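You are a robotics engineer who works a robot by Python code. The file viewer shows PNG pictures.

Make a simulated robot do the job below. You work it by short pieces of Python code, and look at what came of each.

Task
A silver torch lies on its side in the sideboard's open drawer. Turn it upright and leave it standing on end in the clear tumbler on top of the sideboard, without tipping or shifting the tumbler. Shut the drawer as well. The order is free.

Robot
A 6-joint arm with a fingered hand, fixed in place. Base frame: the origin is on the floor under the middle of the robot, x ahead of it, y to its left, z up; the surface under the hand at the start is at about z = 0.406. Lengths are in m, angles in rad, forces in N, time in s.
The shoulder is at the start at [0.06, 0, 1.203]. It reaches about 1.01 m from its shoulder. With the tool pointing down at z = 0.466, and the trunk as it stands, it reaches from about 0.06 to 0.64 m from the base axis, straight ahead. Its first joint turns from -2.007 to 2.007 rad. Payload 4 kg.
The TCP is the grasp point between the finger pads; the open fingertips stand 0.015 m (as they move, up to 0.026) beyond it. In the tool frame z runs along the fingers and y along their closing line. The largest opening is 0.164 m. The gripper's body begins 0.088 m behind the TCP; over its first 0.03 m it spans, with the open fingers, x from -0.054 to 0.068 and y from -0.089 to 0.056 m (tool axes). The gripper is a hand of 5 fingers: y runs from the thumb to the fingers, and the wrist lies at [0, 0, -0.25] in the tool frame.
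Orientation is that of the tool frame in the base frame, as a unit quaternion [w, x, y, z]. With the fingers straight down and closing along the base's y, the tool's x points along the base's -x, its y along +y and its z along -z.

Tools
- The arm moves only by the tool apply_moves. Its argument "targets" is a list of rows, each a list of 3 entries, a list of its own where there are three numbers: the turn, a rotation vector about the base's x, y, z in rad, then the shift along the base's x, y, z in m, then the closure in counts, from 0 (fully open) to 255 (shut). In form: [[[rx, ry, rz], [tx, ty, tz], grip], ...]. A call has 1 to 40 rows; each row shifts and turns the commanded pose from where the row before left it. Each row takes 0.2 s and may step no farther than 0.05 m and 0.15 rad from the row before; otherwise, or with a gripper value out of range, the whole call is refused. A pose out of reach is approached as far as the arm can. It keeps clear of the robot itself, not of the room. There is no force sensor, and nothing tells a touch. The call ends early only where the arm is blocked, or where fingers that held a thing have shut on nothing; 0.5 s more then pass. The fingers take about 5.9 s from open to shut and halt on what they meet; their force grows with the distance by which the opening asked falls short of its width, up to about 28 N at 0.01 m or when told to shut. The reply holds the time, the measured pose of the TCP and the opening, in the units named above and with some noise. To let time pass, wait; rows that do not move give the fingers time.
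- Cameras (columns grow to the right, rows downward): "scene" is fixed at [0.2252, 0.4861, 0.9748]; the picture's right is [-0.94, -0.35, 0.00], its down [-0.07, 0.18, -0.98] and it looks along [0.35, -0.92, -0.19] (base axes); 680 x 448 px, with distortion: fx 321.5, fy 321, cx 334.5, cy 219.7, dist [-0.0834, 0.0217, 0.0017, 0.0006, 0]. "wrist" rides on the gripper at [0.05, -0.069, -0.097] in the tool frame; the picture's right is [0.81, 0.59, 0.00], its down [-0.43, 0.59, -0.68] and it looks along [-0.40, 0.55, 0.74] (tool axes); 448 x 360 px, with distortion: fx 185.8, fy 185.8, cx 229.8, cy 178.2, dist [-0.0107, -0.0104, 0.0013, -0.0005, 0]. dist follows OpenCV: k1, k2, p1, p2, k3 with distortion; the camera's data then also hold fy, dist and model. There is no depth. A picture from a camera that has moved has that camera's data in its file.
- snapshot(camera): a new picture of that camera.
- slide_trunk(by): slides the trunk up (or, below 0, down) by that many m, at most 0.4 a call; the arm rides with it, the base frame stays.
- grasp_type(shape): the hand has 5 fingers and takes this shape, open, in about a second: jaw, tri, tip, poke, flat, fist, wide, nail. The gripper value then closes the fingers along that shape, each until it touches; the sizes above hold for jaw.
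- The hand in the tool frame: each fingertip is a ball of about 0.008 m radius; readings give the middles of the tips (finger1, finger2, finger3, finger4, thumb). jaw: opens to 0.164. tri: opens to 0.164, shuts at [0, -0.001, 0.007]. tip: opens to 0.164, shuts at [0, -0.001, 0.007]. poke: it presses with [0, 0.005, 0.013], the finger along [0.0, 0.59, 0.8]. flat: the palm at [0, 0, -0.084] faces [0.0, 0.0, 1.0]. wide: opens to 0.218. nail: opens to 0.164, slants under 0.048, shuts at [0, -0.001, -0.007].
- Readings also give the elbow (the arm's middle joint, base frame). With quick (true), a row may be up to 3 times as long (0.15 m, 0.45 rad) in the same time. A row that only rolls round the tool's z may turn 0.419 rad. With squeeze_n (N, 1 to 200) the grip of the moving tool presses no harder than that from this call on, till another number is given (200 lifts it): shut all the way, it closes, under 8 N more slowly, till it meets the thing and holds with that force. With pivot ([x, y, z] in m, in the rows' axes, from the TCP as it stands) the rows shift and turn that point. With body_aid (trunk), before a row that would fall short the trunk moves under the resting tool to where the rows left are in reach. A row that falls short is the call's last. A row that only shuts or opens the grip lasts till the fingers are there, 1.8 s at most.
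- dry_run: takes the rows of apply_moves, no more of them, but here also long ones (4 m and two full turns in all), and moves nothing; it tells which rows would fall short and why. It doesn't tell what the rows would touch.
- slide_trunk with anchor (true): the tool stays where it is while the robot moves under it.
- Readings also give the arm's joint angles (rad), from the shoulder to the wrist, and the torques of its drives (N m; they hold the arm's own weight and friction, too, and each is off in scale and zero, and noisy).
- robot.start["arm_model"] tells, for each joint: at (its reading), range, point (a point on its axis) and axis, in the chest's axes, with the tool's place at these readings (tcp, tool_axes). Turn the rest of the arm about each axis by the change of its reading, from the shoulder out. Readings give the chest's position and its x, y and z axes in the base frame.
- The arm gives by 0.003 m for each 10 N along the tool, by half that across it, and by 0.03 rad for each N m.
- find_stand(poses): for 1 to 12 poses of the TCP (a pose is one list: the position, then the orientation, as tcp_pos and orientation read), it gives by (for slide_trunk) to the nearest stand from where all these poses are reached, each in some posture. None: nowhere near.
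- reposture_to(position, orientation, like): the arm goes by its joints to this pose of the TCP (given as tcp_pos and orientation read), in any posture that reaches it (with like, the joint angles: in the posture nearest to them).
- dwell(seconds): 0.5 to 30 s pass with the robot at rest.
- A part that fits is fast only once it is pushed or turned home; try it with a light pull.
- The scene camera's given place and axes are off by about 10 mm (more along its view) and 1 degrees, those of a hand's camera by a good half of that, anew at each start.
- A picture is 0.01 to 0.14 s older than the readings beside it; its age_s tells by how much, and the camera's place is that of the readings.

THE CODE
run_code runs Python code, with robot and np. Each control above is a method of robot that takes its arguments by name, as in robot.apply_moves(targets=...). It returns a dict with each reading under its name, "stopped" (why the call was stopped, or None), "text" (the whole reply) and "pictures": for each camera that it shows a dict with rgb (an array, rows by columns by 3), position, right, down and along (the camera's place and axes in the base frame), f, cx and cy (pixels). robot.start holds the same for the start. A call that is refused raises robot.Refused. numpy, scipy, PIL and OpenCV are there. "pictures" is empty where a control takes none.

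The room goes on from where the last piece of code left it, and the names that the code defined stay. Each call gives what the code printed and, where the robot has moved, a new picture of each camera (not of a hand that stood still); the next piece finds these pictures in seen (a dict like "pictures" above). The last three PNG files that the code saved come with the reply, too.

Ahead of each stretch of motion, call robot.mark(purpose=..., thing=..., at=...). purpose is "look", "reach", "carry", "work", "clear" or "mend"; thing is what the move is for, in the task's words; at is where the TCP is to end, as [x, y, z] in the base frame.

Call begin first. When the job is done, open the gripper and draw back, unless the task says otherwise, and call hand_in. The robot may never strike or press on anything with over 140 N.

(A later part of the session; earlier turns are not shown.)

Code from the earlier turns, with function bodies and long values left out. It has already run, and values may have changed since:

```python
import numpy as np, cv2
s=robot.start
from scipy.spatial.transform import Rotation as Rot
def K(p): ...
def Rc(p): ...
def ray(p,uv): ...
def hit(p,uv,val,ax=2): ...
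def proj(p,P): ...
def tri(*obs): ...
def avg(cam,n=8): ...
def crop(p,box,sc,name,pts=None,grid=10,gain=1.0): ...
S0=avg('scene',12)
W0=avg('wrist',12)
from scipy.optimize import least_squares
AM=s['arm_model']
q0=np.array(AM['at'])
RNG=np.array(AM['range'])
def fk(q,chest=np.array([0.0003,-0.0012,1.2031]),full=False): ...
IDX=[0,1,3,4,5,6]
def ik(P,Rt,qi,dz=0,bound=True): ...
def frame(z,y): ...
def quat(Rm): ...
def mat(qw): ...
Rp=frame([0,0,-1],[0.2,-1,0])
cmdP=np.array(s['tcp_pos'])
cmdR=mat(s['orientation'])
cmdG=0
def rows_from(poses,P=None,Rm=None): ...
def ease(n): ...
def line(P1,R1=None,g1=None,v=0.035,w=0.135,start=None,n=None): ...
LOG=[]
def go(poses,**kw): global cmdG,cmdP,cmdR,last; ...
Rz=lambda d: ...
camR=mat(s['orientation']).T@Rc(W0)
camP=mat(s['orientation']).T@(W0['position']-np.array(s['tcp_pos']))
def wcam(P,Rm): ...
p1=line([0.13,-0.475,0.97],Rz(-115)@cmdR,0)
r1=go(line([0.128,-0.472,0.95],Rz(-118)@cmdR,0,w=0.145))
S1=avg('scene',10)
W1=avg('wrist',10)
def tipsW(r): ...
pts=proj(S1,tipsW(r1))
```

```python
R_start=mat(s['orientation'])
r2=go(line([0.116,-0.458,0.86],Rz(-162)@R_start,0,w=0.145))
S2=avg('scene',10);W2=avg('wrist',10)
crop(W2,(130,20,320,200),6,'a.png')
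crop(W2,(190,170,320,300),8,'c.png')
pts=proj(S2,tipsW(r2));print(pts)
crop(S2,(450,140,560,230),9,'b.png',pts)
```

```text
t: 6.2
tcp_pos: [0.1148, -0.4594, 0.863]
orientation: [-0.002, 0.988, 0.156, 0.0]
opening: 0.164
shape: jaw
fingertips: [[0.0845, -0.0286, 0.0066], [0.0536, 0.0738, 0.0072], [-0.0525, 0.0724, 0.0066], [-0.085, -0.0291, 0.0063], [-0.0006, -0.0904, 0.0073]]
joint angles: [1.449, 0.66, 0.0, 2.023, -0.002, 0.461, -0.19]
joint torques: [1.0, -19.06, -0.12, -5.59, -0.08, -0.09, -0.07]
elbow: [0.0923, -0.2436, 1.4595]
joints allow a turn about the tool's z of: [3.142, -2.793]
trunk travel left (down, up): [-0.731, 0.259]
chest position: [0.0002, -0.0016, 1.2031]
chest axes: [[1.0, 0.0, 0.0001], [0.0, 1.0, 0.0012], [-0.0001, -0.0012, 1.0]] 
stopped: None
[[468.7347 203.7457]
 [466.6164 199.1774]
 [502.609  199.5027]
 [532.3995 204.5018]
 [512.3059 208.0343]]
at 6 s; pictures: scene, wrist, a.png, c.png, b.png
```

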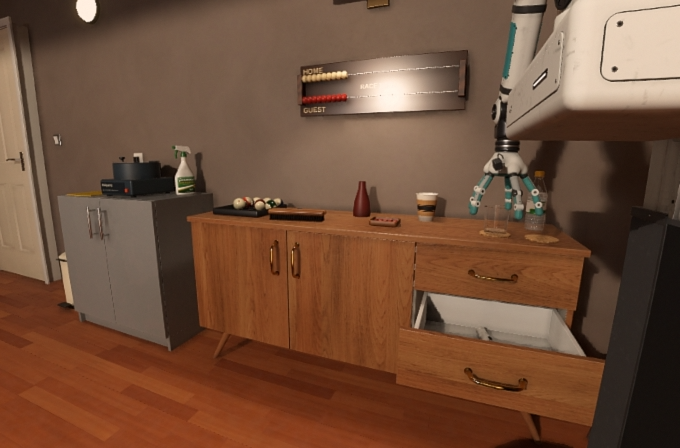

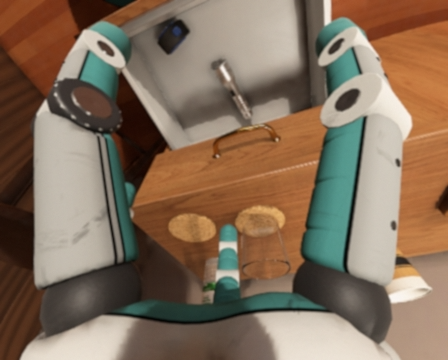

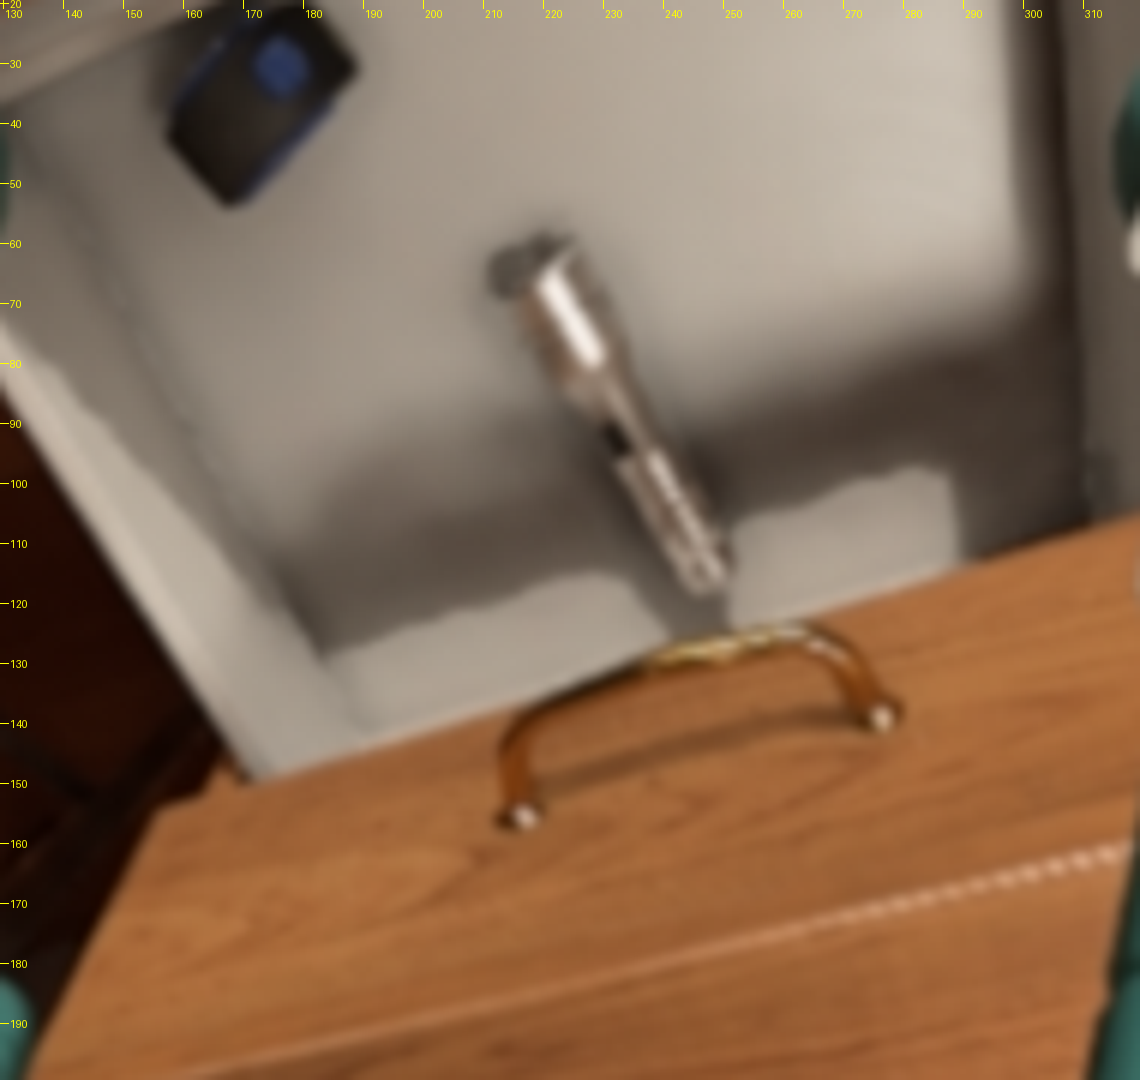

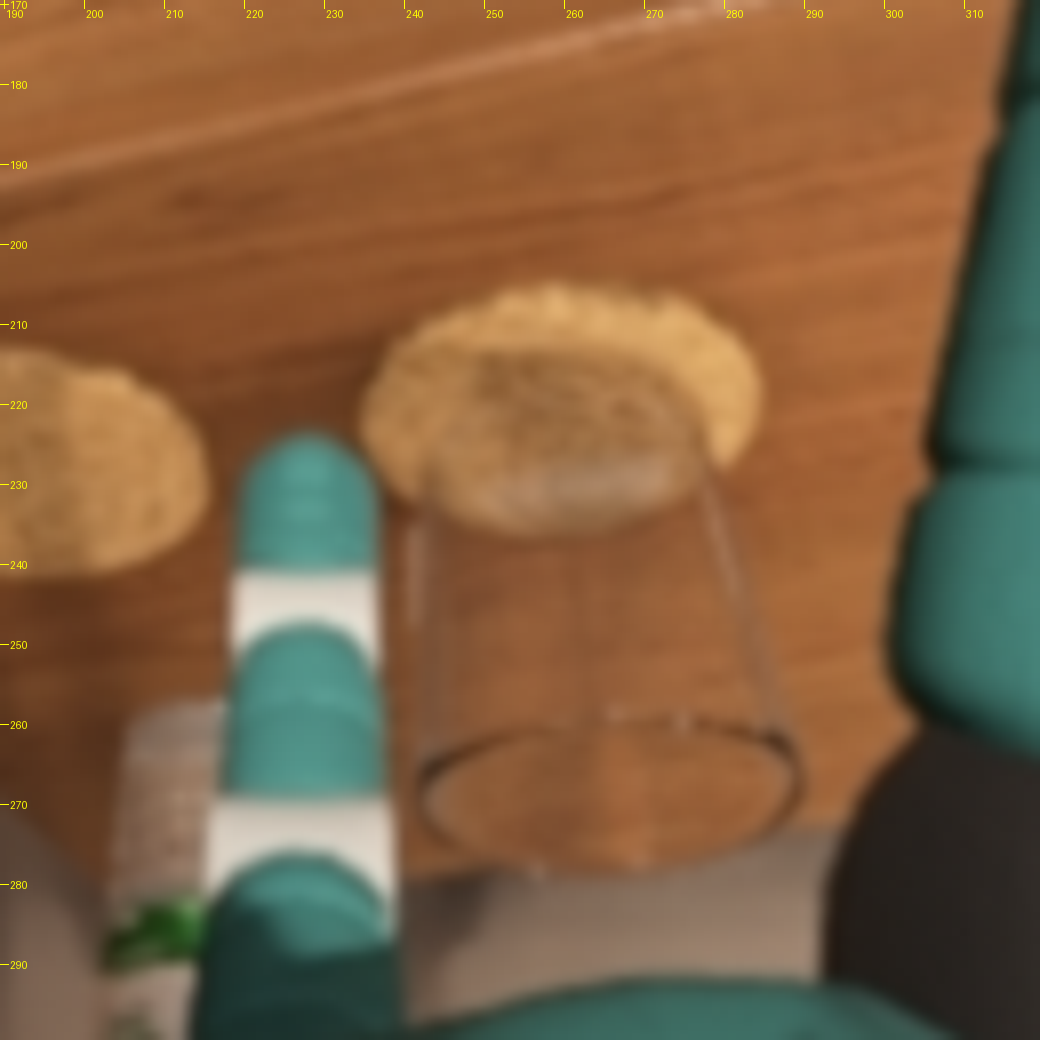

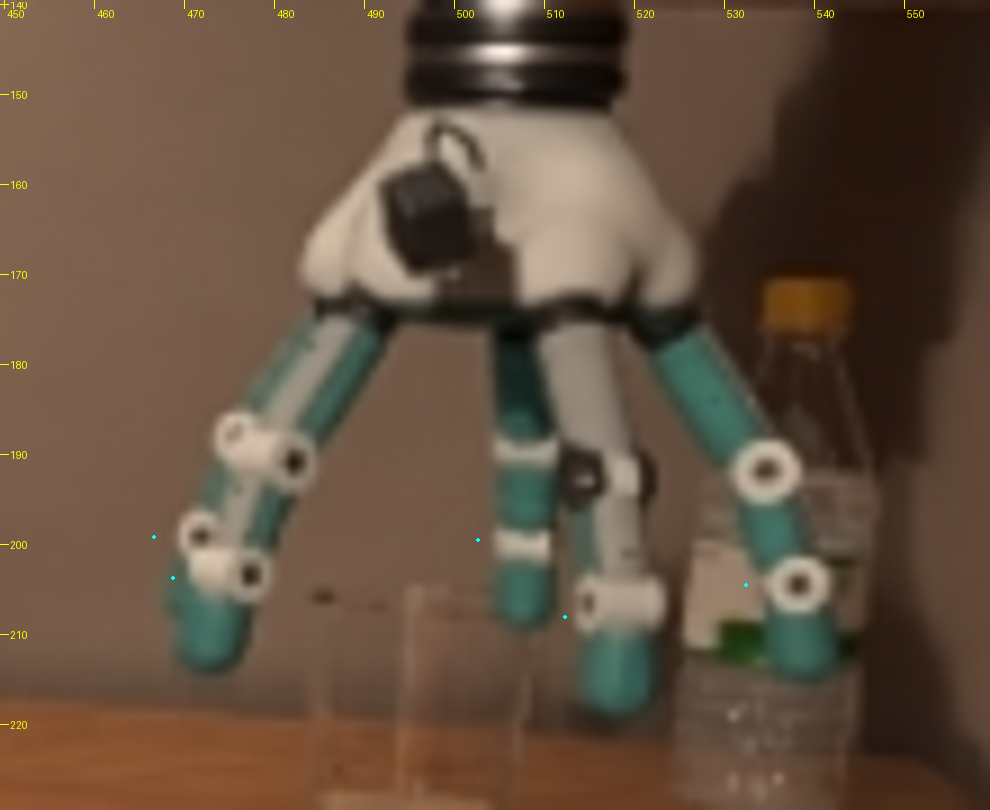

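```python
crop(W1,(130,150,205,230),12,'a.png',grid=5)
crop(W1,(160,25,240,135),10,'b.png',grid=5)
crop(W2,(200,50,290,150),10,'c.png',grid=5)
print(W2['position'],wcam(np.array(r2['tcp_pos']),mat(r2['orientation']))['position'])
r=robot.snapshot(camera='wrist');print(r['text'])
```

```text
[ 0.1431 -0.3768  0.9593] [ 0.1405 -0.3786  0.959 ]
taken
at 6 s; pictures: a.png, b.png, c.png
```

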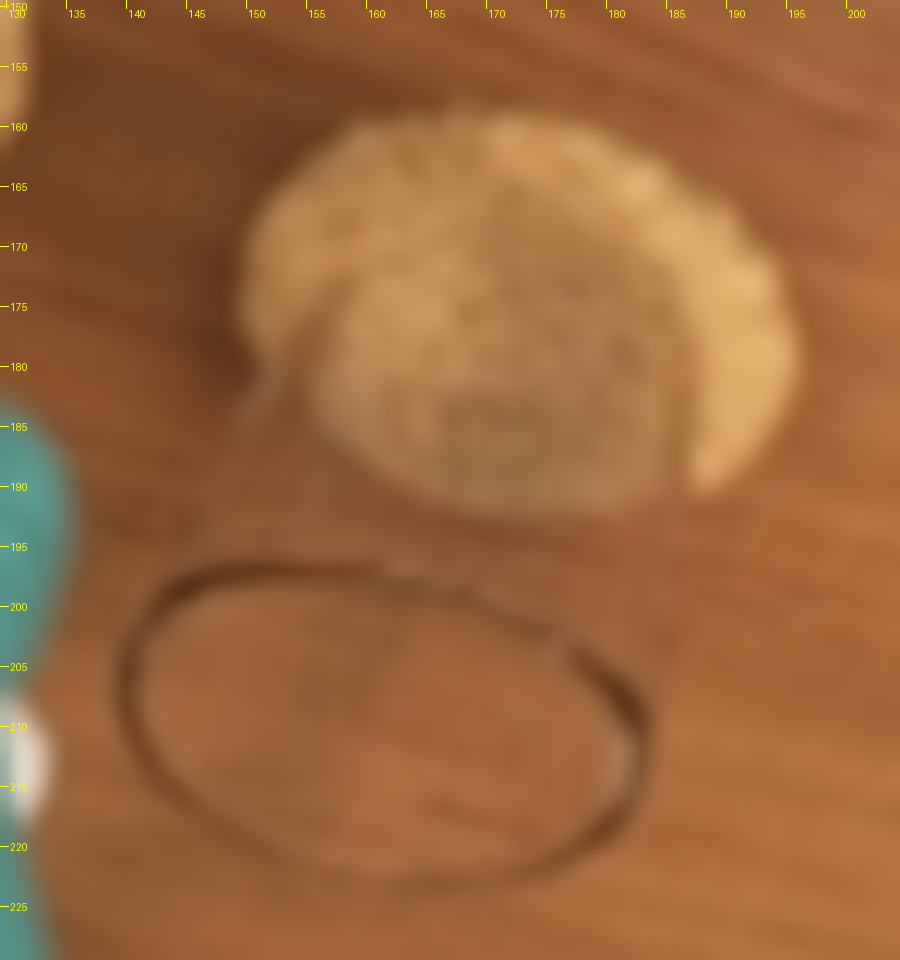

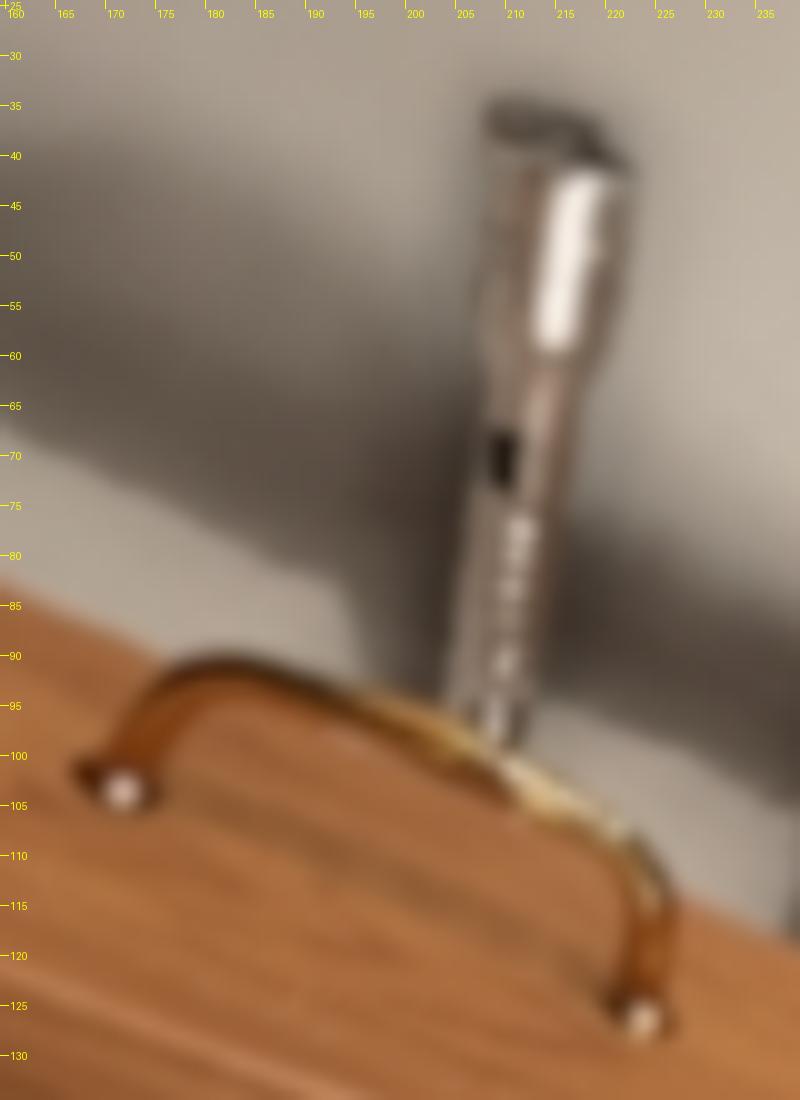

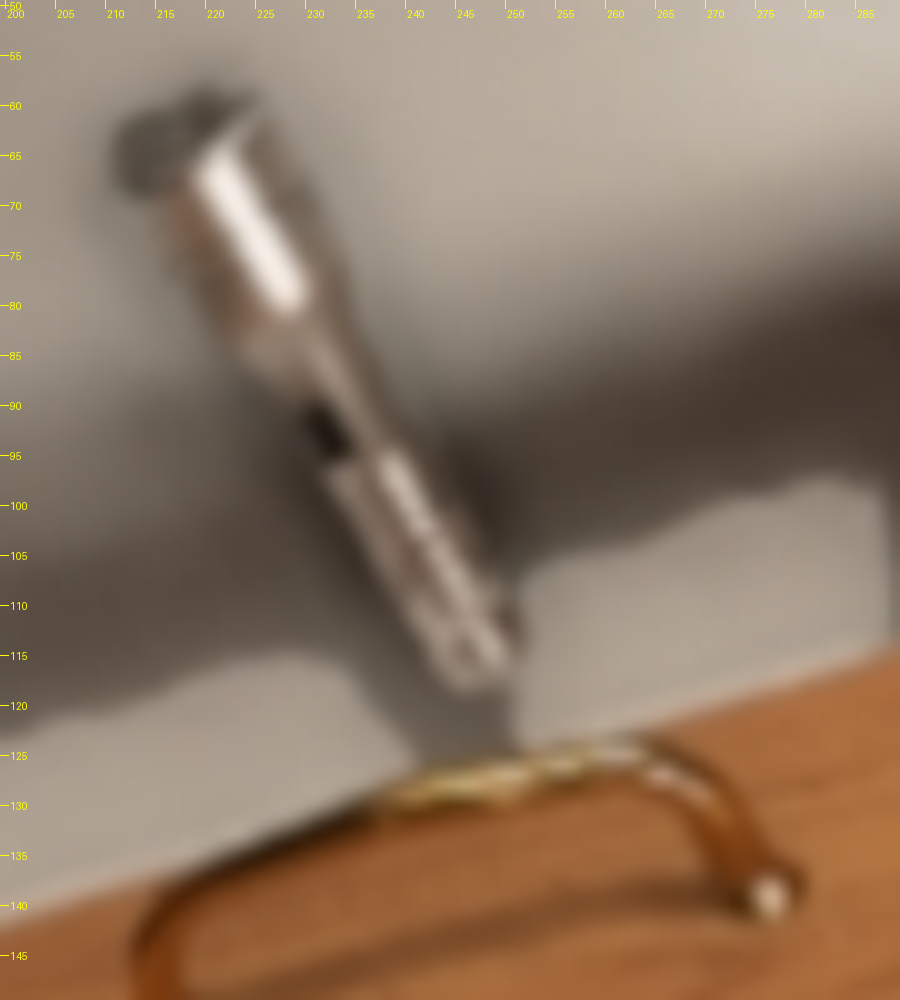

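```python
camP=np.array([0.05,-0.0688,-0.097])
def toolpose(W):
    Rm=Rot.from_matrix(Rc(W)@camR.T).as_matrix();return W['position']-Rm@camP,Rm
for W in [W0,W1,W2]: print(toolpose(W)[0],quat(toolpose(W)[1]))
print([robot.snapshot(camera='wrist')['pictures']['wrist']['position'] for i in range(3)])
def corr(p,x):
    p=dict(p);M=Rc(p);p['position']=p['position']+M@x[:3];M=M@Rot.from_rotvec(x[3:6]).as_matrix()
    p['right'],p['down'],p['along']=M.T;return p
TIP=np.array([[0.0856,-0.0278,0.007],[0.0529,0.0728,0.007],[-0.0529,0.0728,0.007],[-0.0856,-0.0278,0.007],[0,-0.09,0.007]])
V={'S':S0,'W0':W0,'W1':W1,'W2':W2}
known=[]
for w,obs in [('W0',{3:(460.5,112.8),2:(474.3,106.5),4:(490.7,114.8)}),('W1',{0:(495.6,177.8),1:(463.1,175.6),2:(480.7,174.9),3:(520.3,176.2),4:(534.3,178.1)}),('W2',{0:(472.7,210.5),2:(507.5,205.9),3:(538.6,211.1),4:(517.8,215))]:
    P,Rm=toolpose(V[w])
    for i,uv in obs.items(): known.append(('S',P+Rm@TIP[i],uv,0.6))
P,Rm=toolpose(W2);known.append(('W2',P+Rm@TIP[2],(228.0,231.8),0.7))
points={'hR':{'S':(514,277.3),'W1':(171,102.7),'W2':(216,155)},
        'hL':{'S':(471,272),'W1':(223.6,125.8),'W2':(276,138.6)},
        'btn':{'S':(490,337.5),'W1':(209.6,70.5),'W2':(232.2,92.7),'W0':(234,21)},
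        'udBR':{'S':(575.3,310),'W2':(155.5,154)},
        'udBL':{'S':(414.3,289),'W1':(277,136)},
        'boxBR':{'S':(399.5,218.5),'W0':(41,43)},
        'dfc':{'S':(399.5,328),'W0':(214.5,127.5)}}
circles={'rim':{'W1':[(140,206),(141.5,201),(145,198),(152,197),(160,197.5),(170,200),(178,204.5),(182,209),(182.7,213),(180.5,218.5),(175,222),(166,223),(152,220.5),(144,215.5)],
   'W2':[(242.3,269),(244,265.5),(249,262.7),(255,261),(275,259.7),(284,261.3),(288,264),(289.2,267.5),(286.5,272),(280,275.5),(269,278),(256,278),(247,275)],
   'S':[(484.5,205.7),(509.3,207.6)]},
  'coaster':{'W1':[(149.5,175),(151.5,167),(158,160.5),(168,158.7),(178,160),(186,164),(193,170.5),(196,179),(193.5,186),(188,190.5),(175,192.7),(164,190.5)],
   'W2':[(234.7,222),(238,214.5),(246,208.5),(258,205.3),(272,206.5),(281,211),(284.5,218),(281,226.5),(270,234),(257,236.3),(238,230)],
   'S':[(478.7,231.7),(510,234)]}}
def circ_res(p,c,uvs,tangent=False):
    th=np.linspace(0,2*np.pi,721);C=proj(p,np.c_[c[0]+c[3]*np.cos(th),c[1]+c[3]*np.sin(th),np.full(721,c[2])])
    if tangent: return np.r_[C[C[:,0].argmin(),0]-uvs[0][0],C[:,0].max()-uvs[1][0],C[:,1].mean()-np.mean(uvs,0)[1]]
    out=[]
    for uv in uvs:
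        i=np.linalg.norm(C[:-1]-uv,axis=1).argmin();t=C[i+1]-C[i];t/=np.linalg.norm(t);d=np.array(uv)-C[i];out.append(t[0]*d[1]-t[1]*d[0])
    return np.array(out)
def BA():
    pn=list(points);cn=list(circles);wn=[k for k in V if k!='S']
    def unpack(x):
        cams={k:corr(v,x[:6] if k=='S' else x[6:12]+x[len(x)-6*len(wn)+6*wn.index(k):][:6]) for k,v in V.items()}
        return cams,{n:x[12+3*i:15+3*i] for i,n in enumerate(pn)},{n:x[12+3*len(pn)+4*i:][:4] for i,n in enumerate(cn)}
    def f(x):
        cams,pp,cc=unpack(x)
        r=[x[:3]/[.008,.008,.015],x[3:6]/.015,x[6:9]/.005,x[9:12]/.009,(x[len(x)-6*len(wn):].reshape(-1,6)/[.0007,.0007,.0007,.002,.002,.002]).ravel()]
        for c,P,uv,sg in known:r.append((proj(cams[c],P)[0]-uv)/sg)
        for n in pn:
            for c,uv in points[n].items(): r.append((proj(cams[c],pp[n])[0]-uv)/.7)
        for n in cn:
            for c,uvs in circles[n].items(): r.append(circ_res(cams[c],cc[n],uvs,c=='S')/(.7 if n=='rim' else 1.2))
        return np.concatenate(r)
    x0=np.r_[np.zeros(12),np.concatenate([tri(*[(V[c],uv) for c,uv in points[n].items()])[0] for n in pn]),[.1,-.71,.83,.04],[.1,-.7,.74,.05],np.zeros(6*len(wn))]
    r=least_squares(f,x0,loss='soft_l1',x_scale=.01)
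    cams,pp,cc=unpack(r.x);sd=np.sqrt(np.diag(np.linalg.inv(r.jac.T@r.jac)))
    print('scene',r.x[:6],'wrist',r.x[6:12],'rms',np.sqrt((r.fun**2).mean()),'max',abs(r.fun).max())
    for i,n in enumerate(pn):print(n,pp[n],sd[12+3*i:15+3*i])
    for i,n in enumerate(cn):print(n,cc[n],sd[12+3*len(pn)+4*i:][:4])
    return r.x[:6],r.x[6:12],cams,pp,cc
xs,xw,cams,pp,cc=BA()
for c,h,t in [('W0',(248,41),None),('W1',(215,38.5),None),('W2',(218,63.7),(247,115))]:
    print(c,hit(cams[c],h,0.424),hit(cams[c],t,0.42) if t else '')
print('handle front',hit(cams['W0'],(232,22),pp['hL'][2]),hit(cams['W2'],(240,127),pp['hL'][2]))
print('top edge',hit(cams['W0'],(228,0),0.74),hit(cams['W2'],(250,177),0.74))
```

```text
Traceback (most recent call last):
  File "code10", line 13
    for w,obs in [('W0',{3:(460.5,112.8),2:(474.3,106.5),4:(490.7,114.8)}),('W1',{0:(495.6,177.8),1:(463.1,175.6),2:(480.7,174.9),3:(520.3,176.2),4:(534.3,178.1)}),('W2',{0:(472.7,210.5),2:(507.5,205.9),3:(538.6,211.1),4:(517.8,215))]:
                                                                                                                                                                                                                                        ^
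SyntaxError: closing parenthesis ')' does not match opening parenthesis '{'
at 6 s; pictures: none, as the robot has not moved
```

```python
camP=np.array([0.05,-0.0688,-0.097])
def toolpose(W):
    Rm=Rot.from_matrix(Rc(W)@camR.T).as_matrix();return W['position']-Rm@camP,Rm
for W in [W0,W1,W2]: print(toolpose(W)[0],np.array(quat(toolpose(W)[1])))
print([robot.snapshot(camera='wrist')['pictures']['wrist']['position'] for i in range(3)])
def corr(p,x):
    p=dict(p);M=Rc(p);p['position']=p['position']+M@x[:3];M=M@Rot.from_rotvec(x[3:6]).as_matrix()
    p['right'],p['down'],p['along']=M.T;return p
TIP=np.array([[0.0856,-0.0278,0.007],[0.0529,0.0728,0.007],[-0.0529,0.0728,0.007],[-0.0856,-0.0278,0.007],[0,-0.09,0.007]])
V={'S':S0,'W0':W0,'W1':W1,'W2':W2}
known=[]
for w,obs in [('W0',{3:(460.5,112.8),2:(474.3,106.5),4:(490.7,114.8)}),('W1',{0:(495.6,177.8),1:(463.1,175.6),2:(480.7,174.9),3:(520.3,176.2),4:(534.3,178.1)}),('W2',{0:(472.7,210.5),2:(507.5,205.9),3:(538.6,211.1),4:(517.8,215)})]:
    P,Rm=toolpose(V[w])
    for i,uv in obs.items(): known.append(('S',P+Rm@TIP[i],uv,0.6))
P,Rm=toolpose(W2);known.append(('W2',P+Rm@TIP[2],(228.0,231.8),0.7))
points={'hR':{'S':(514,277.3),'W1':(171,102.7),'W2':(216,155)},
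        'hL':{'S':(471,272),'W1':(223.6,125.8),'W2':(276,138.6)},
        'btn':{'S':(490,337.5),'W1':(209.6,70.5),'W2':(232.2,92.7),'W0':(234,21)},
        'udBR':{'S':(575.3,310),'W2':(155.5,154)},
        'udBL':{'S':(414.3,289),'W1':(277,136)},
        'boxBR':{'S':(399.5,218.5),'W0':(41,43)},
        'dfc':{'S':(399.5,328),'W0':(214.5,127.5)}}
circles={'rim':{'W1':[(140,206),(141.5,201),(145,198),(152,197),(160,197.5),(170,200),(178,204.5),(182,209),(182.7,213),(180.5,218.5),(175,222),(166,223),(152,220.5),(144,215.5)],
   'W2':[(242.3,269),(244,265.5),(249,262.7),(255,261),(275,259.7),(284,261.3),(288,264),(289.2,267.5),(286.5,272),(280,275.5),(269,278),(256,278),(247,275)],
   'S':[(484.5,205.7),(509.3,207.6)]},
  'coaster':{'W1':[(149.5,175),(151.5,167),(158,160.5),(168,158.7),(178,160),(186,164),(193,170.5),(196,179),(193.5,186),(188,190.5),(175,192.7),(164,190.5)],
   'W2':[(234.7,222),(238,214.5),(246,208.5),(258,205.3),(272,206.5),(281,211),(284.5,218),(281,226.5),(270,234),(257,236.3),(238,230)],
   'S':[(478.7,231.7),(510,234)]}}
def circ_res(p,c,uvs,tangent=False):
    th=np.linspace(0,2*np.pi,721);C=proj(p,np.c_[c[0]+c[3]*np.cos(th),c[1]+c[3]*np.sin(th),np.full(721,c[2])])
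    if tangent: return np.r_[C[C[:,0].argmin(),0]-uvs[0][0],C[:,0].max()-uvs[1][0],C[:,1].mean()-np.mean(uvs,0)[1]]
    out=[]
    for uv in uvs:
        i=np.linalg.norm(C[:-1]-uv,axis=1).argmin();t=C[i+1]-C[i];t/=np.linalg.norm(t);d=np.array(uv)-C[i];out.append(t[0]*d[1]-t[1]*d[0])
    return np.array(out)
def BA():
    pn=list(points);cn=list(circles);wn=[k for k in V if k!='S']
    def unpack(x):
        cams={k:corr(v,x[:6] if k=='S' else x[6:12]+x[len(x)-6*len(wn)+6*wn.index(k):][:6]) for k,v in V.items()}
        return cams,{n:x[12+3*i:15+3*i] for i,n in enumerate(pn)},{n:x[12+3*len(pn)+4*i:][:4] for i,n in enumerate(cn)}
    def f(x):
        cams,pp,cc=unpack(x)
        r=[x[:3]/[.008,.008,.015],x[3:6]/.015,x[6:9]/.005,x[9:12]/.009,(x[len(x)-6*len(wn):].reshape(-1,6)/[.0007,.0007,.0007,.002,.002,.002]).ravel()]
        for c,P,uv,sg in known:r.append((proj(cams[c],P)[0]-uv)/sg)
        for n in pn:
            for c,uv in points[n].items(): r.append((proj(cams[c],pp[n])[0]-uv)/.7)
        for n in cn:
            for c,uvs in circles[n].items(): r.append(circ_res(cams[c],cc[n],uvs,c=='S')/(.7 if n=='rim' else 1.2))
        return np.concatenate(r)
    x0=np.r_[np.zeros(12),np.concatenate([tri(*[(V[c],uv) for c,uv in points[n].items()])[0] for n in pn]),[.1,-.71,.83,.04],[.1,-.7,.74,.05],np.zeros(6*len(wn))]
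    r=least_squares(f,x0,loss='soft_l1',x_scale=.01,max_nfev=60)
    cams,pp,cc=unpack(r.x);sd=np.sqrt(np.diag(np.linalg.inv(r.jac.T@r.jac)))
    print('scene',r.x[:6],'wrist',r.x[6:12],'rms',np.sqrt((r.fun**2).mean()),'max',abs(r.fun).max())
    for i,n in enumerate(pn):print(n,pp[n],sd[12+3*i:15+3*i])
    for i,n in enumerate(cn):print(n,cc[n],sd[12+3*len(pn)+4*i:][:4])
    return r.x[:6],r.x[6:12],cams,pp,cc
xs,xw,cams,pp,cc=BA()
for c,h,t in [('W0',(248,41),None),('W1',(215,38.5),None),('W2',(218,63.7),(247,115))]:
    print(c,hit(cams[c],h,0.424),hit(cams[c],t,0.42) if t else '')
print('handle front',hit(cams['W0'],(232,22),pp['hL'][2]),hit(cams['W2'],(240,127),pp['hL'][2]))
print('top edge',hit(cams['W0'],(228,0),0.74),hit(cams['W2'],(250,177),0.74))
```

```text
[ 0.1488 -0.4976  1.125 ] [ 0.  0.  1. -0.]
[ 0.1287 -0.4719  0.9501] [-0.0003  0.8565  0.5161  0.0002]
[ 0.1169 -0.4574  0.8621] [-0.0014  0.9876  0.1568  0.0002]
[array([ 0.1431, -0.3768,  0.9593]), array([ 0.1431, -0.3768,  0.9593]), array([ 0.1431, -0.3768,  0.9593])]
scene [-0.001  -0.0037  0.0105  0.0149 -0.0094 -0.0038] wrist [ 0.0019  0.0032  0.0007  0.006  -0.0002  0.0022] rms 0.3566056186801876 max 1.3490455669297736
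hR [ 0.0435 -0.5928  0.6276] [0.0015 0.0027 0.0036]
hL [ 0.1728 -0.5909  0.6304] [0.0014 0.0027 0.0037]
btn [ 0.0997 -0.5374  0.4404] [0.0014 0.0018 0.0042]
udBR [-0.1358 -0.5913  0.5456] [0.0028 0.0037 0.0041]
udBL [ 0.348  -0.5883  0.5477] [0.0025 0.0035 0.0041]
boxBR [ 0.4392 -0.7642  0.7595] [0.003  0.0034 0.0035]
dfc [ 0.3513 -0.3177  0.5411] [0.0022 0.0032 0.0032]
rim [ 0.1017 -0.7012  0.8346  0.039 ] [0.0012 0.0038 0.002  0.0006]
coaster [ 0.1025 -0.6988  0.7429  0.0505] [0.0014 0.005  0.004  0.0011]
W0 [ 0.0915 -0.4626  0.424 ] 
W1 [ 0.083 -0.463  0.424] 
W2 [ 0.0858 -0.4637  0.424 ] [ 0.1211 -0.6178  0.42  ]
handle front [ 0.1043 -0.5446  0.6304] [ 0.1112 -0.5444  0.6304]
top edge [ 0.0899 -0.5797  0.74  ] [ 0.1135 -0.5778  0.74  ]
at 6 s; pictures: none, as the robot has not moved
```

```python
def gframe(yaw,al):
    a=np.array([np.sin(np.radians(yaw)),-np.cos(np.radians(yaw)),0]);al=np.radians(al)
    return frame(a*np.sin(al)+np.array([0,0,-np.cos(al)]),a)
p3=line([0.092,-0.468,0.505],gframe(12,7),92,v=0.035)
p3=[(p,r,min(92,92*(i+1)/10)) for i,(p,r,g) in enumerate(p3)]
print(len(p3),robot.dry_run(targets=rows_from(p3))['text'])
robot.mark(purpose="reach",thing="silver torch",at=[0.093,-0.483,0.428])
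r3=go(p3)
S3=avg('scene',10);W3=avg('wrist',10)
crop(W3,(150,70,350,280),5,'a.png')
pts=proj(corr(S3,xs),tipsW(r3));print(pts)
crop(S3,(440,230,560,350),8,'b.png',pts)
```

```text
12 every row is in reach
fingertips at the last pose, as now bent (base frame): [[0.17, -0.424, 0.496], [0.159, -0.529, 0.508], [0.056, -0.551, 0.508], [0.003, -0.459, 0.496], [0.074, -0.381, 0.488]]
t: 9.1
tcp_pos: [0.0933, -0.4666, 0.5071]
orientation: [0.054, 0.993, 0.105, 0.004]
opening: 0.1028
shape: jaw
fingertips: [[0.0559, -0.0179, 0.0072], [0.0342, 0.0479, 0.0053], [-0.0342, 0.0479, 0.0059], [-0.0563, -0.0186, 0.0066], [0.0002, -0.059, 0.006]]
joint angles: [1.504, 1.606, 0.0, 1.41, 0.56, 0.021, -0.705]
joint torques: [-0.17, -22.08, -0.17, -2.84, 0.08, -0.15, -0.04]
elbow: [0.0823, -0.3498, 1.1496]
joints allow a turn about the tool's z of: [5.76, -2.269]
trunk travel left (down, up): [-0.731, 0.259]
chest position: [0.0, -0.0016, 1.2021]
chest axes: [[1.0, 0.0, 0.0002], [0.0, 1.0, 0.0014], [-0.0002, -0.0014, 1.0]] 
stopped: None
[[478.3752 334.0173]
 [480.2587 320.6851]
 [503.5094 322.0939]
 [519.242  336.2774]
 [503.3107 344.047 ]]
at 9 s; pictures: scene, wrist, a.png, b.png
```

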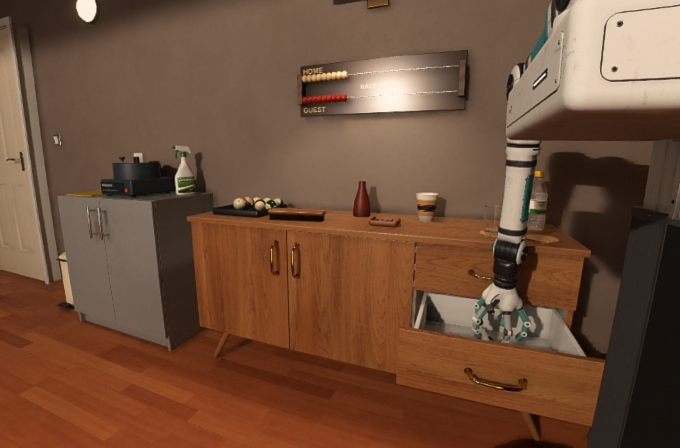

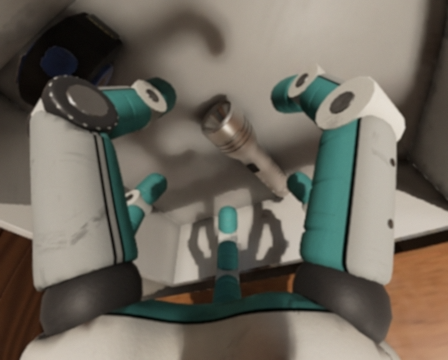

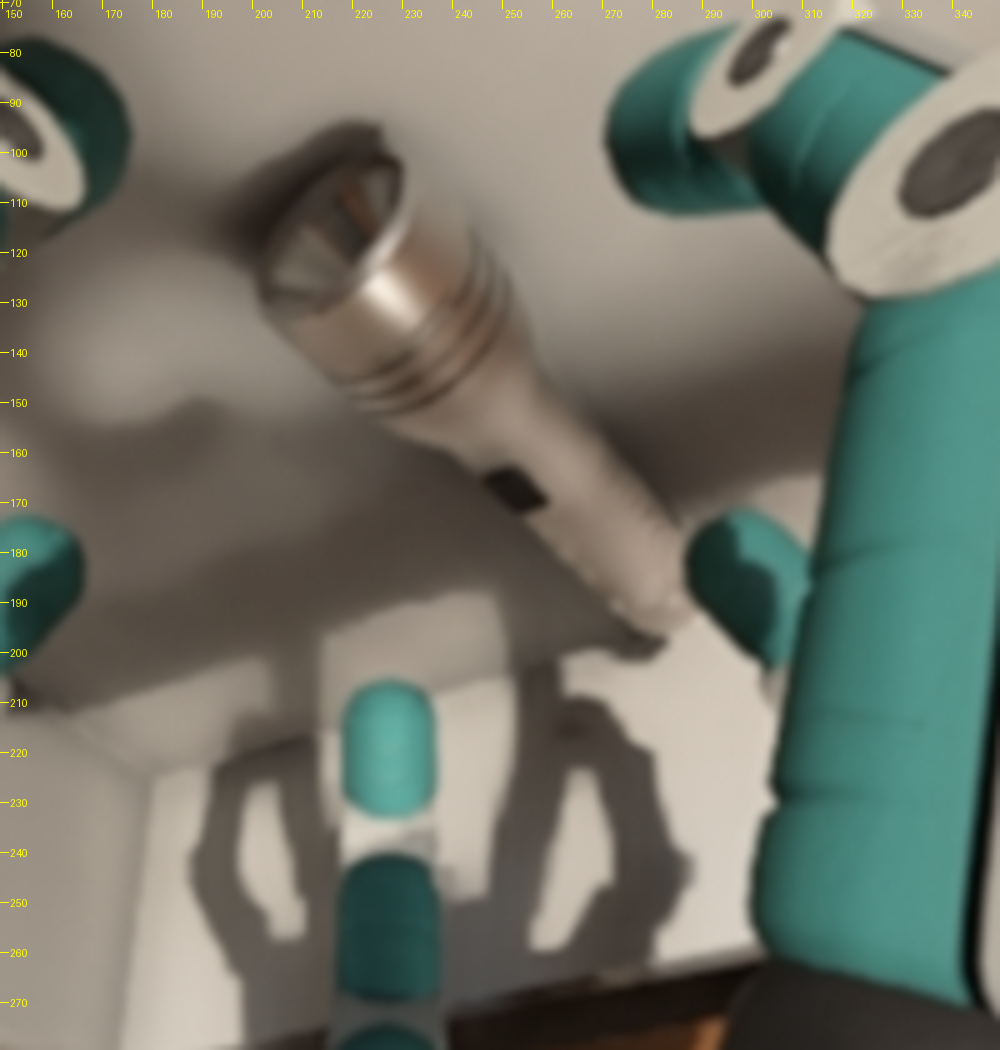

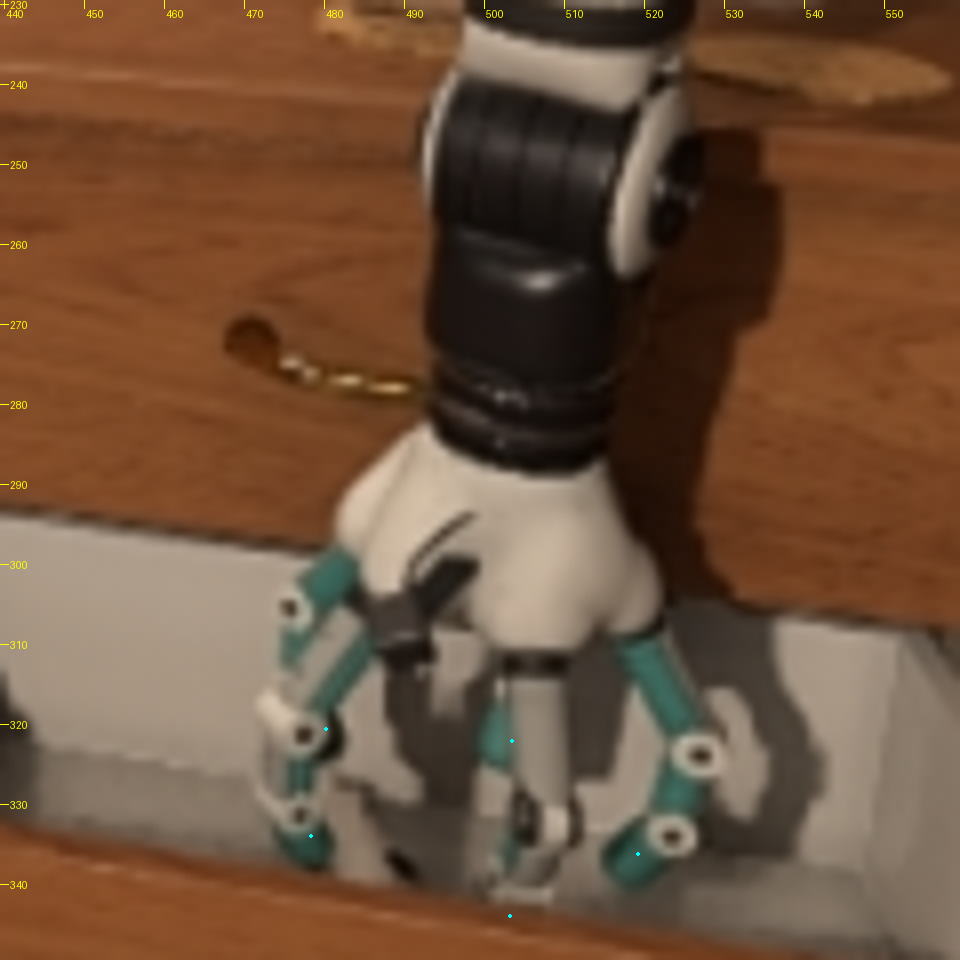

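```python
print(robot.snapshot(camera='wrist').keys())
V['W3']=W3
P,Rm=toolpose(W3);print(P,cmdP,Rot.from_matrix(Rm@cmdR.T).as_rotvec())
points['btn']['W3']=(252.6,167.3)
T3=TIP*np.array([.059/.09,.059/.09,.9])
print(proj(corr(W3,xw),P+T3@Rm.T))
xs,xw,cams,pp,cc=BA()
def infinger(cam,P,Rm,ang,uv):
    e=Rm@np.array([np.cos(np.radians(ang)),np.sin(np.radians(ang)),0]);n=np.cross(e,Rm[:,2]);o,d=ray(cam,uv)
    X=o+d*((P-o)@n)/(d@n);return np.array([(X-P)@e,(X-P)@Rm[:,2]])
print([infinger(cams['S'],P,Rm,198,uv) for uv in [(520.5,308.5),(527,323.7),(523.5,334),(517.7,337.7)]])
print([infinger(cams['S'],*toolpose(W2),198,uv) for uv in [(523,175),(534.6,191.7),(538.3,204.5),(538.6,211.1)]])
crop(W3,(190,88,300,208),9,'a.png',grid=5,gain=1.2)
crop(W3,(120,60,330,240),5,'b.png',proj(cams['W3'],P+T3@Rm.T))
```

```text
dict_keys(['stopped', 'text', 'taken', 'pictures'])
[ 0.0945 -0.4663  0.5051] [ 0.092 -0.468  0.505] [0.0139 0.0061 0.0045]
[[289.7374  95.5372]
 [299.1134 182.7965]
 [227.9285 214.6616]
 [155.7996 183.1745]
 [162.6511  95.849 ]]
scene [-0.0013 -0.0045  0.0097  0.0139 -0.0094 -0.0034] wrist [ 0.002   0.0034  0.0007  0.0065 -0.0005  0.0024] rms 0.3484452355957549 max 1.3422563751687504
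hR [ 0.0434 -0.593   0.627 ] [0.0015 0.0026 0.0033]
hL [ 0.1728 -0.5911  0.6298] [0.0014 0.0026 0.0034]
btn [ 0.0996 -0.5375  0.4391] [0.0011 0.0017 0.0027]
udBR [-0.1362 -0.5914  0.545 ] [0.0027 0.0038 0.0037]
udBL [ 0.3482 -0.5886  0.547 ] [0.0024 0.0036 0.0038]
boxBR [ 0.4395 -0.7646  0.759 ] [0.0029 0.0035 0.0033]
dfc [ 0.3516 -0.3178  0.5405] [0.0021 0.0033 0.003 ]
rim [ 0.1016 -0.7015  0.8344  0.039 ] [0.0013 0.0037 0.0019 0.0006]
coaster [ 0.1024 -0.6992  0.7425  0.0506] [0.0015 0.0049 0.0039 0.0011]
[array([ 0.0508, -0.0824]), array([ 0.0735, -0.0398]), array([ 0.0699, -0.0052]), array([0.0575, 0.0107])]
[array([ 0.0459, -0.0862]), array([ 0.0768, -0.0443]), array([ 0.0885, -0.0117]), array([0.0908, 0.0054])]
at 9 s; pictures: a.png, b.png
```

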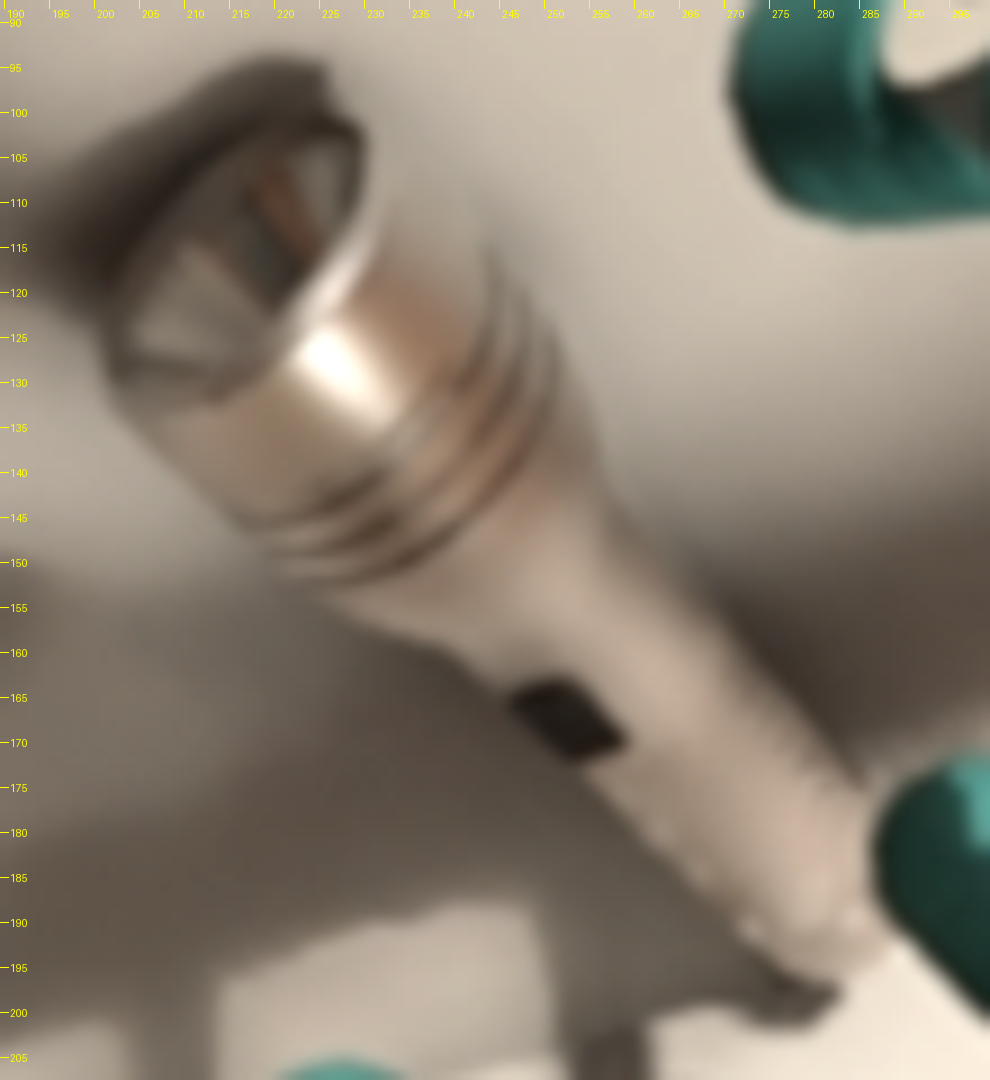

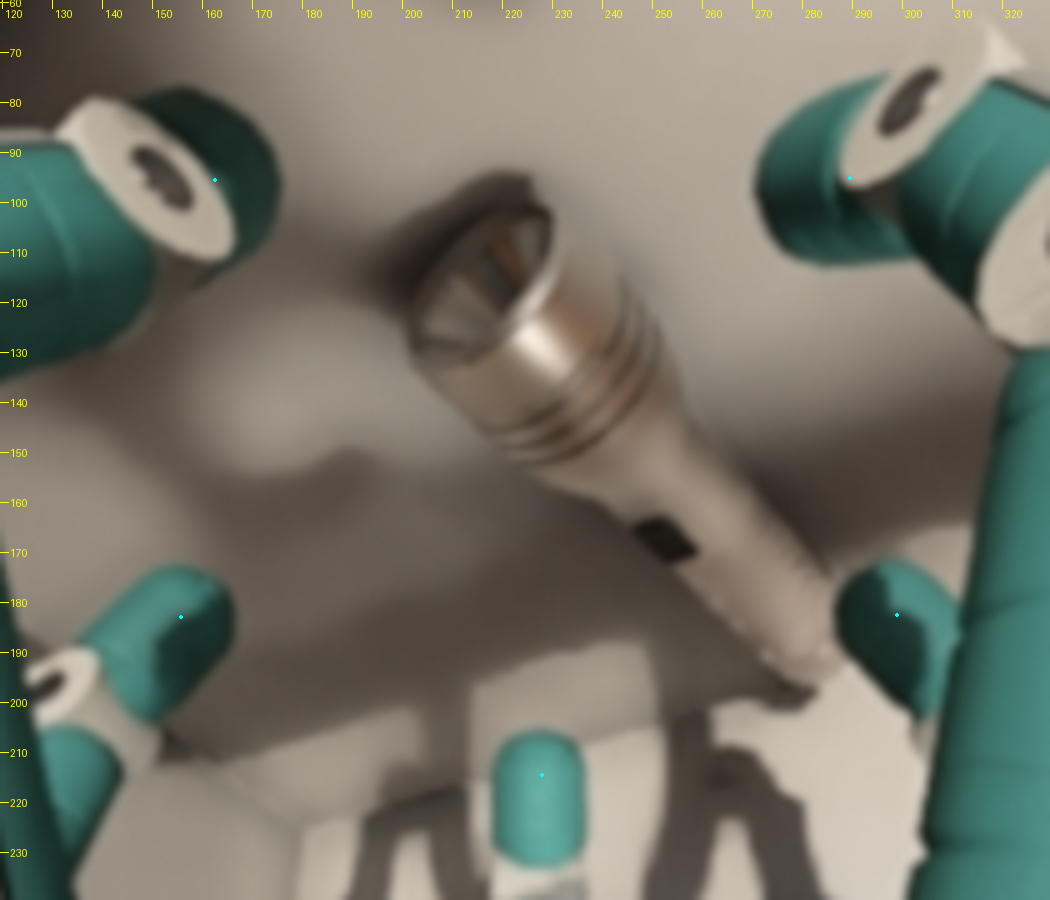

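```python
def tdir(yaw,dip): return np.array([np.sin(yaw)*np.cos(dip),-np.cos(yaw)*np.cos(dip),-np.sin(dip)])
def ring(C,a,r,n=361):
    u=np.cross(a,[0.3,0.5,0.8]);u/=np.linalg.norm(u);v=np.cross(a,u);th=np.linspace(0,2*np.pi,n)
    return C+r*(np.outer(np.cos(th),u)+np.outer(np.sin(th),v))
def ring_res(cam,C,a,r,uvs):
    Cc=proj(cam,ring(C,a,r));out=[]
    for uv in uvs:
        i=np.linalg.norm(Cc[:-1]-uv,axis=1).argmin();t=Cc[i+1]-Cc[i];t/=np.linalg.norm(t);d=np.array(uv)-Cc[i];out.append(t[0]*d[1]-t[1]*d[0])
    return np.array(out)
def sil_res(cam,H,a,r,uvs):
    out=[]
    for uv in uvs:
        o,d=ray(cam,uv);n=np.cross(d,a);n/=np.linalg.norm(n);out.append((abs((H-o)@n)-r)/np.linalg.norm(H-o)*cam['f'])
    return np.array(out)
def ft(x):
    H=x[:3];a=tdir(x[3],x[4]);rh,rb,L,Lh=x[5:9];c=cams['W3']
    b=pp['btn']-H
    return np.r_[ring_res(c,H,a,rh-.0005,[(230,102),(230.7,108),(228,117),(221.5,126.5),(213,132.5),(205,134),(201.3,129),(201.5,122),(208.5,110),(218,101.5),(225,99.7)]),
      sil_res(c,H,a,rh,[(202,133),(210,140.5),(217,147),(223,152.7),(246,118),(251,124)]),
      sil_res(c,H,a,rb,[(240,160.5),(255,174.5),(270,188.5),(260,146),(272,159.5),(285,176)]),
      ring_res(c,H+a*L,a,rb,[(283,197),(288,193),(278,196)]),
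      ring_res(c,H+a*Lh,a,rh,[(228,152.3),(238,147),(246,139),(251,129)]),
      proj(cams['W2'],H)[0]-(218,63.7),proj(cams['W1'],H)[0]-(215,38.5),
      ring_res(cams['W2'],H+a*L,a,rb,[(247,118.7),(250.5,116.5)]),
      ring_res(cams['S'],H+a*L,a,rb,[(481,327)]),
      (H[2]-rh-0.406-max(0,x[4])*Lh)/.002,(np.linalg.norm(np.cross(b,a))-rb-.002)/.002]
r=least_squares(ft,[.088,-.463,.426,.21,0.02,.02,.013,.155,.04],x_scale=.01);print(r.x,np.sqrt(np.diag(np.linalg.inv(r.jac.T@r.jac)))*.6,r.fun.round(1))
TF=r.x;H=TF[:3];ta=tdir(TF[3],TF[4]);print('btn along',(pp['btn']-H)@ta)
def model(H,a,rh=TF[5],rb=TF[6],L=TF[7]): return np.vstack([ring(H,a,rh,37),ring(H+a*TF[8],a,rh,37),ring(H+a*.058,a,rb,25),ring(H+a*L,a,rb,25)])
crop(W3,(190,88,300,208),9,'a.png',proj(cams['W3'],model(H,ta)),grid=5,gain=1.2)
crop(S0,(465,315,505,350),20,'b.png',proj(cams['S'],model(H,ta)),grid=5,gain=1.4)
```

```text
[ 0.0872 -0.4641  0.43    0.2247  0.0851  0.0209  0.0146  0.1638  0.031 ] [0.0003 0.0005 0.0009 0.0045 0.0093 0.0002 0.0003 0.0017 0.0005] [ 1.1  1.4  0.2 -1.  -0.9 -0.3  1.5  0.5 -0.2 -0.9 -0.1 -0.4 -0.2  0.
  0.3  0.8  1.   0.1  0.  -0.1 -0.3  0.4 -0.5 -1.1  0.3 -0.5 -0.3  0.5
  0.3 -0.7  0.5  0.6  1.2  1.6  0.3  0.4  0.9  0.2 -0.3]
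btn along 0.07321389592059714
at 9 s; pictures: a.png, b.png
```

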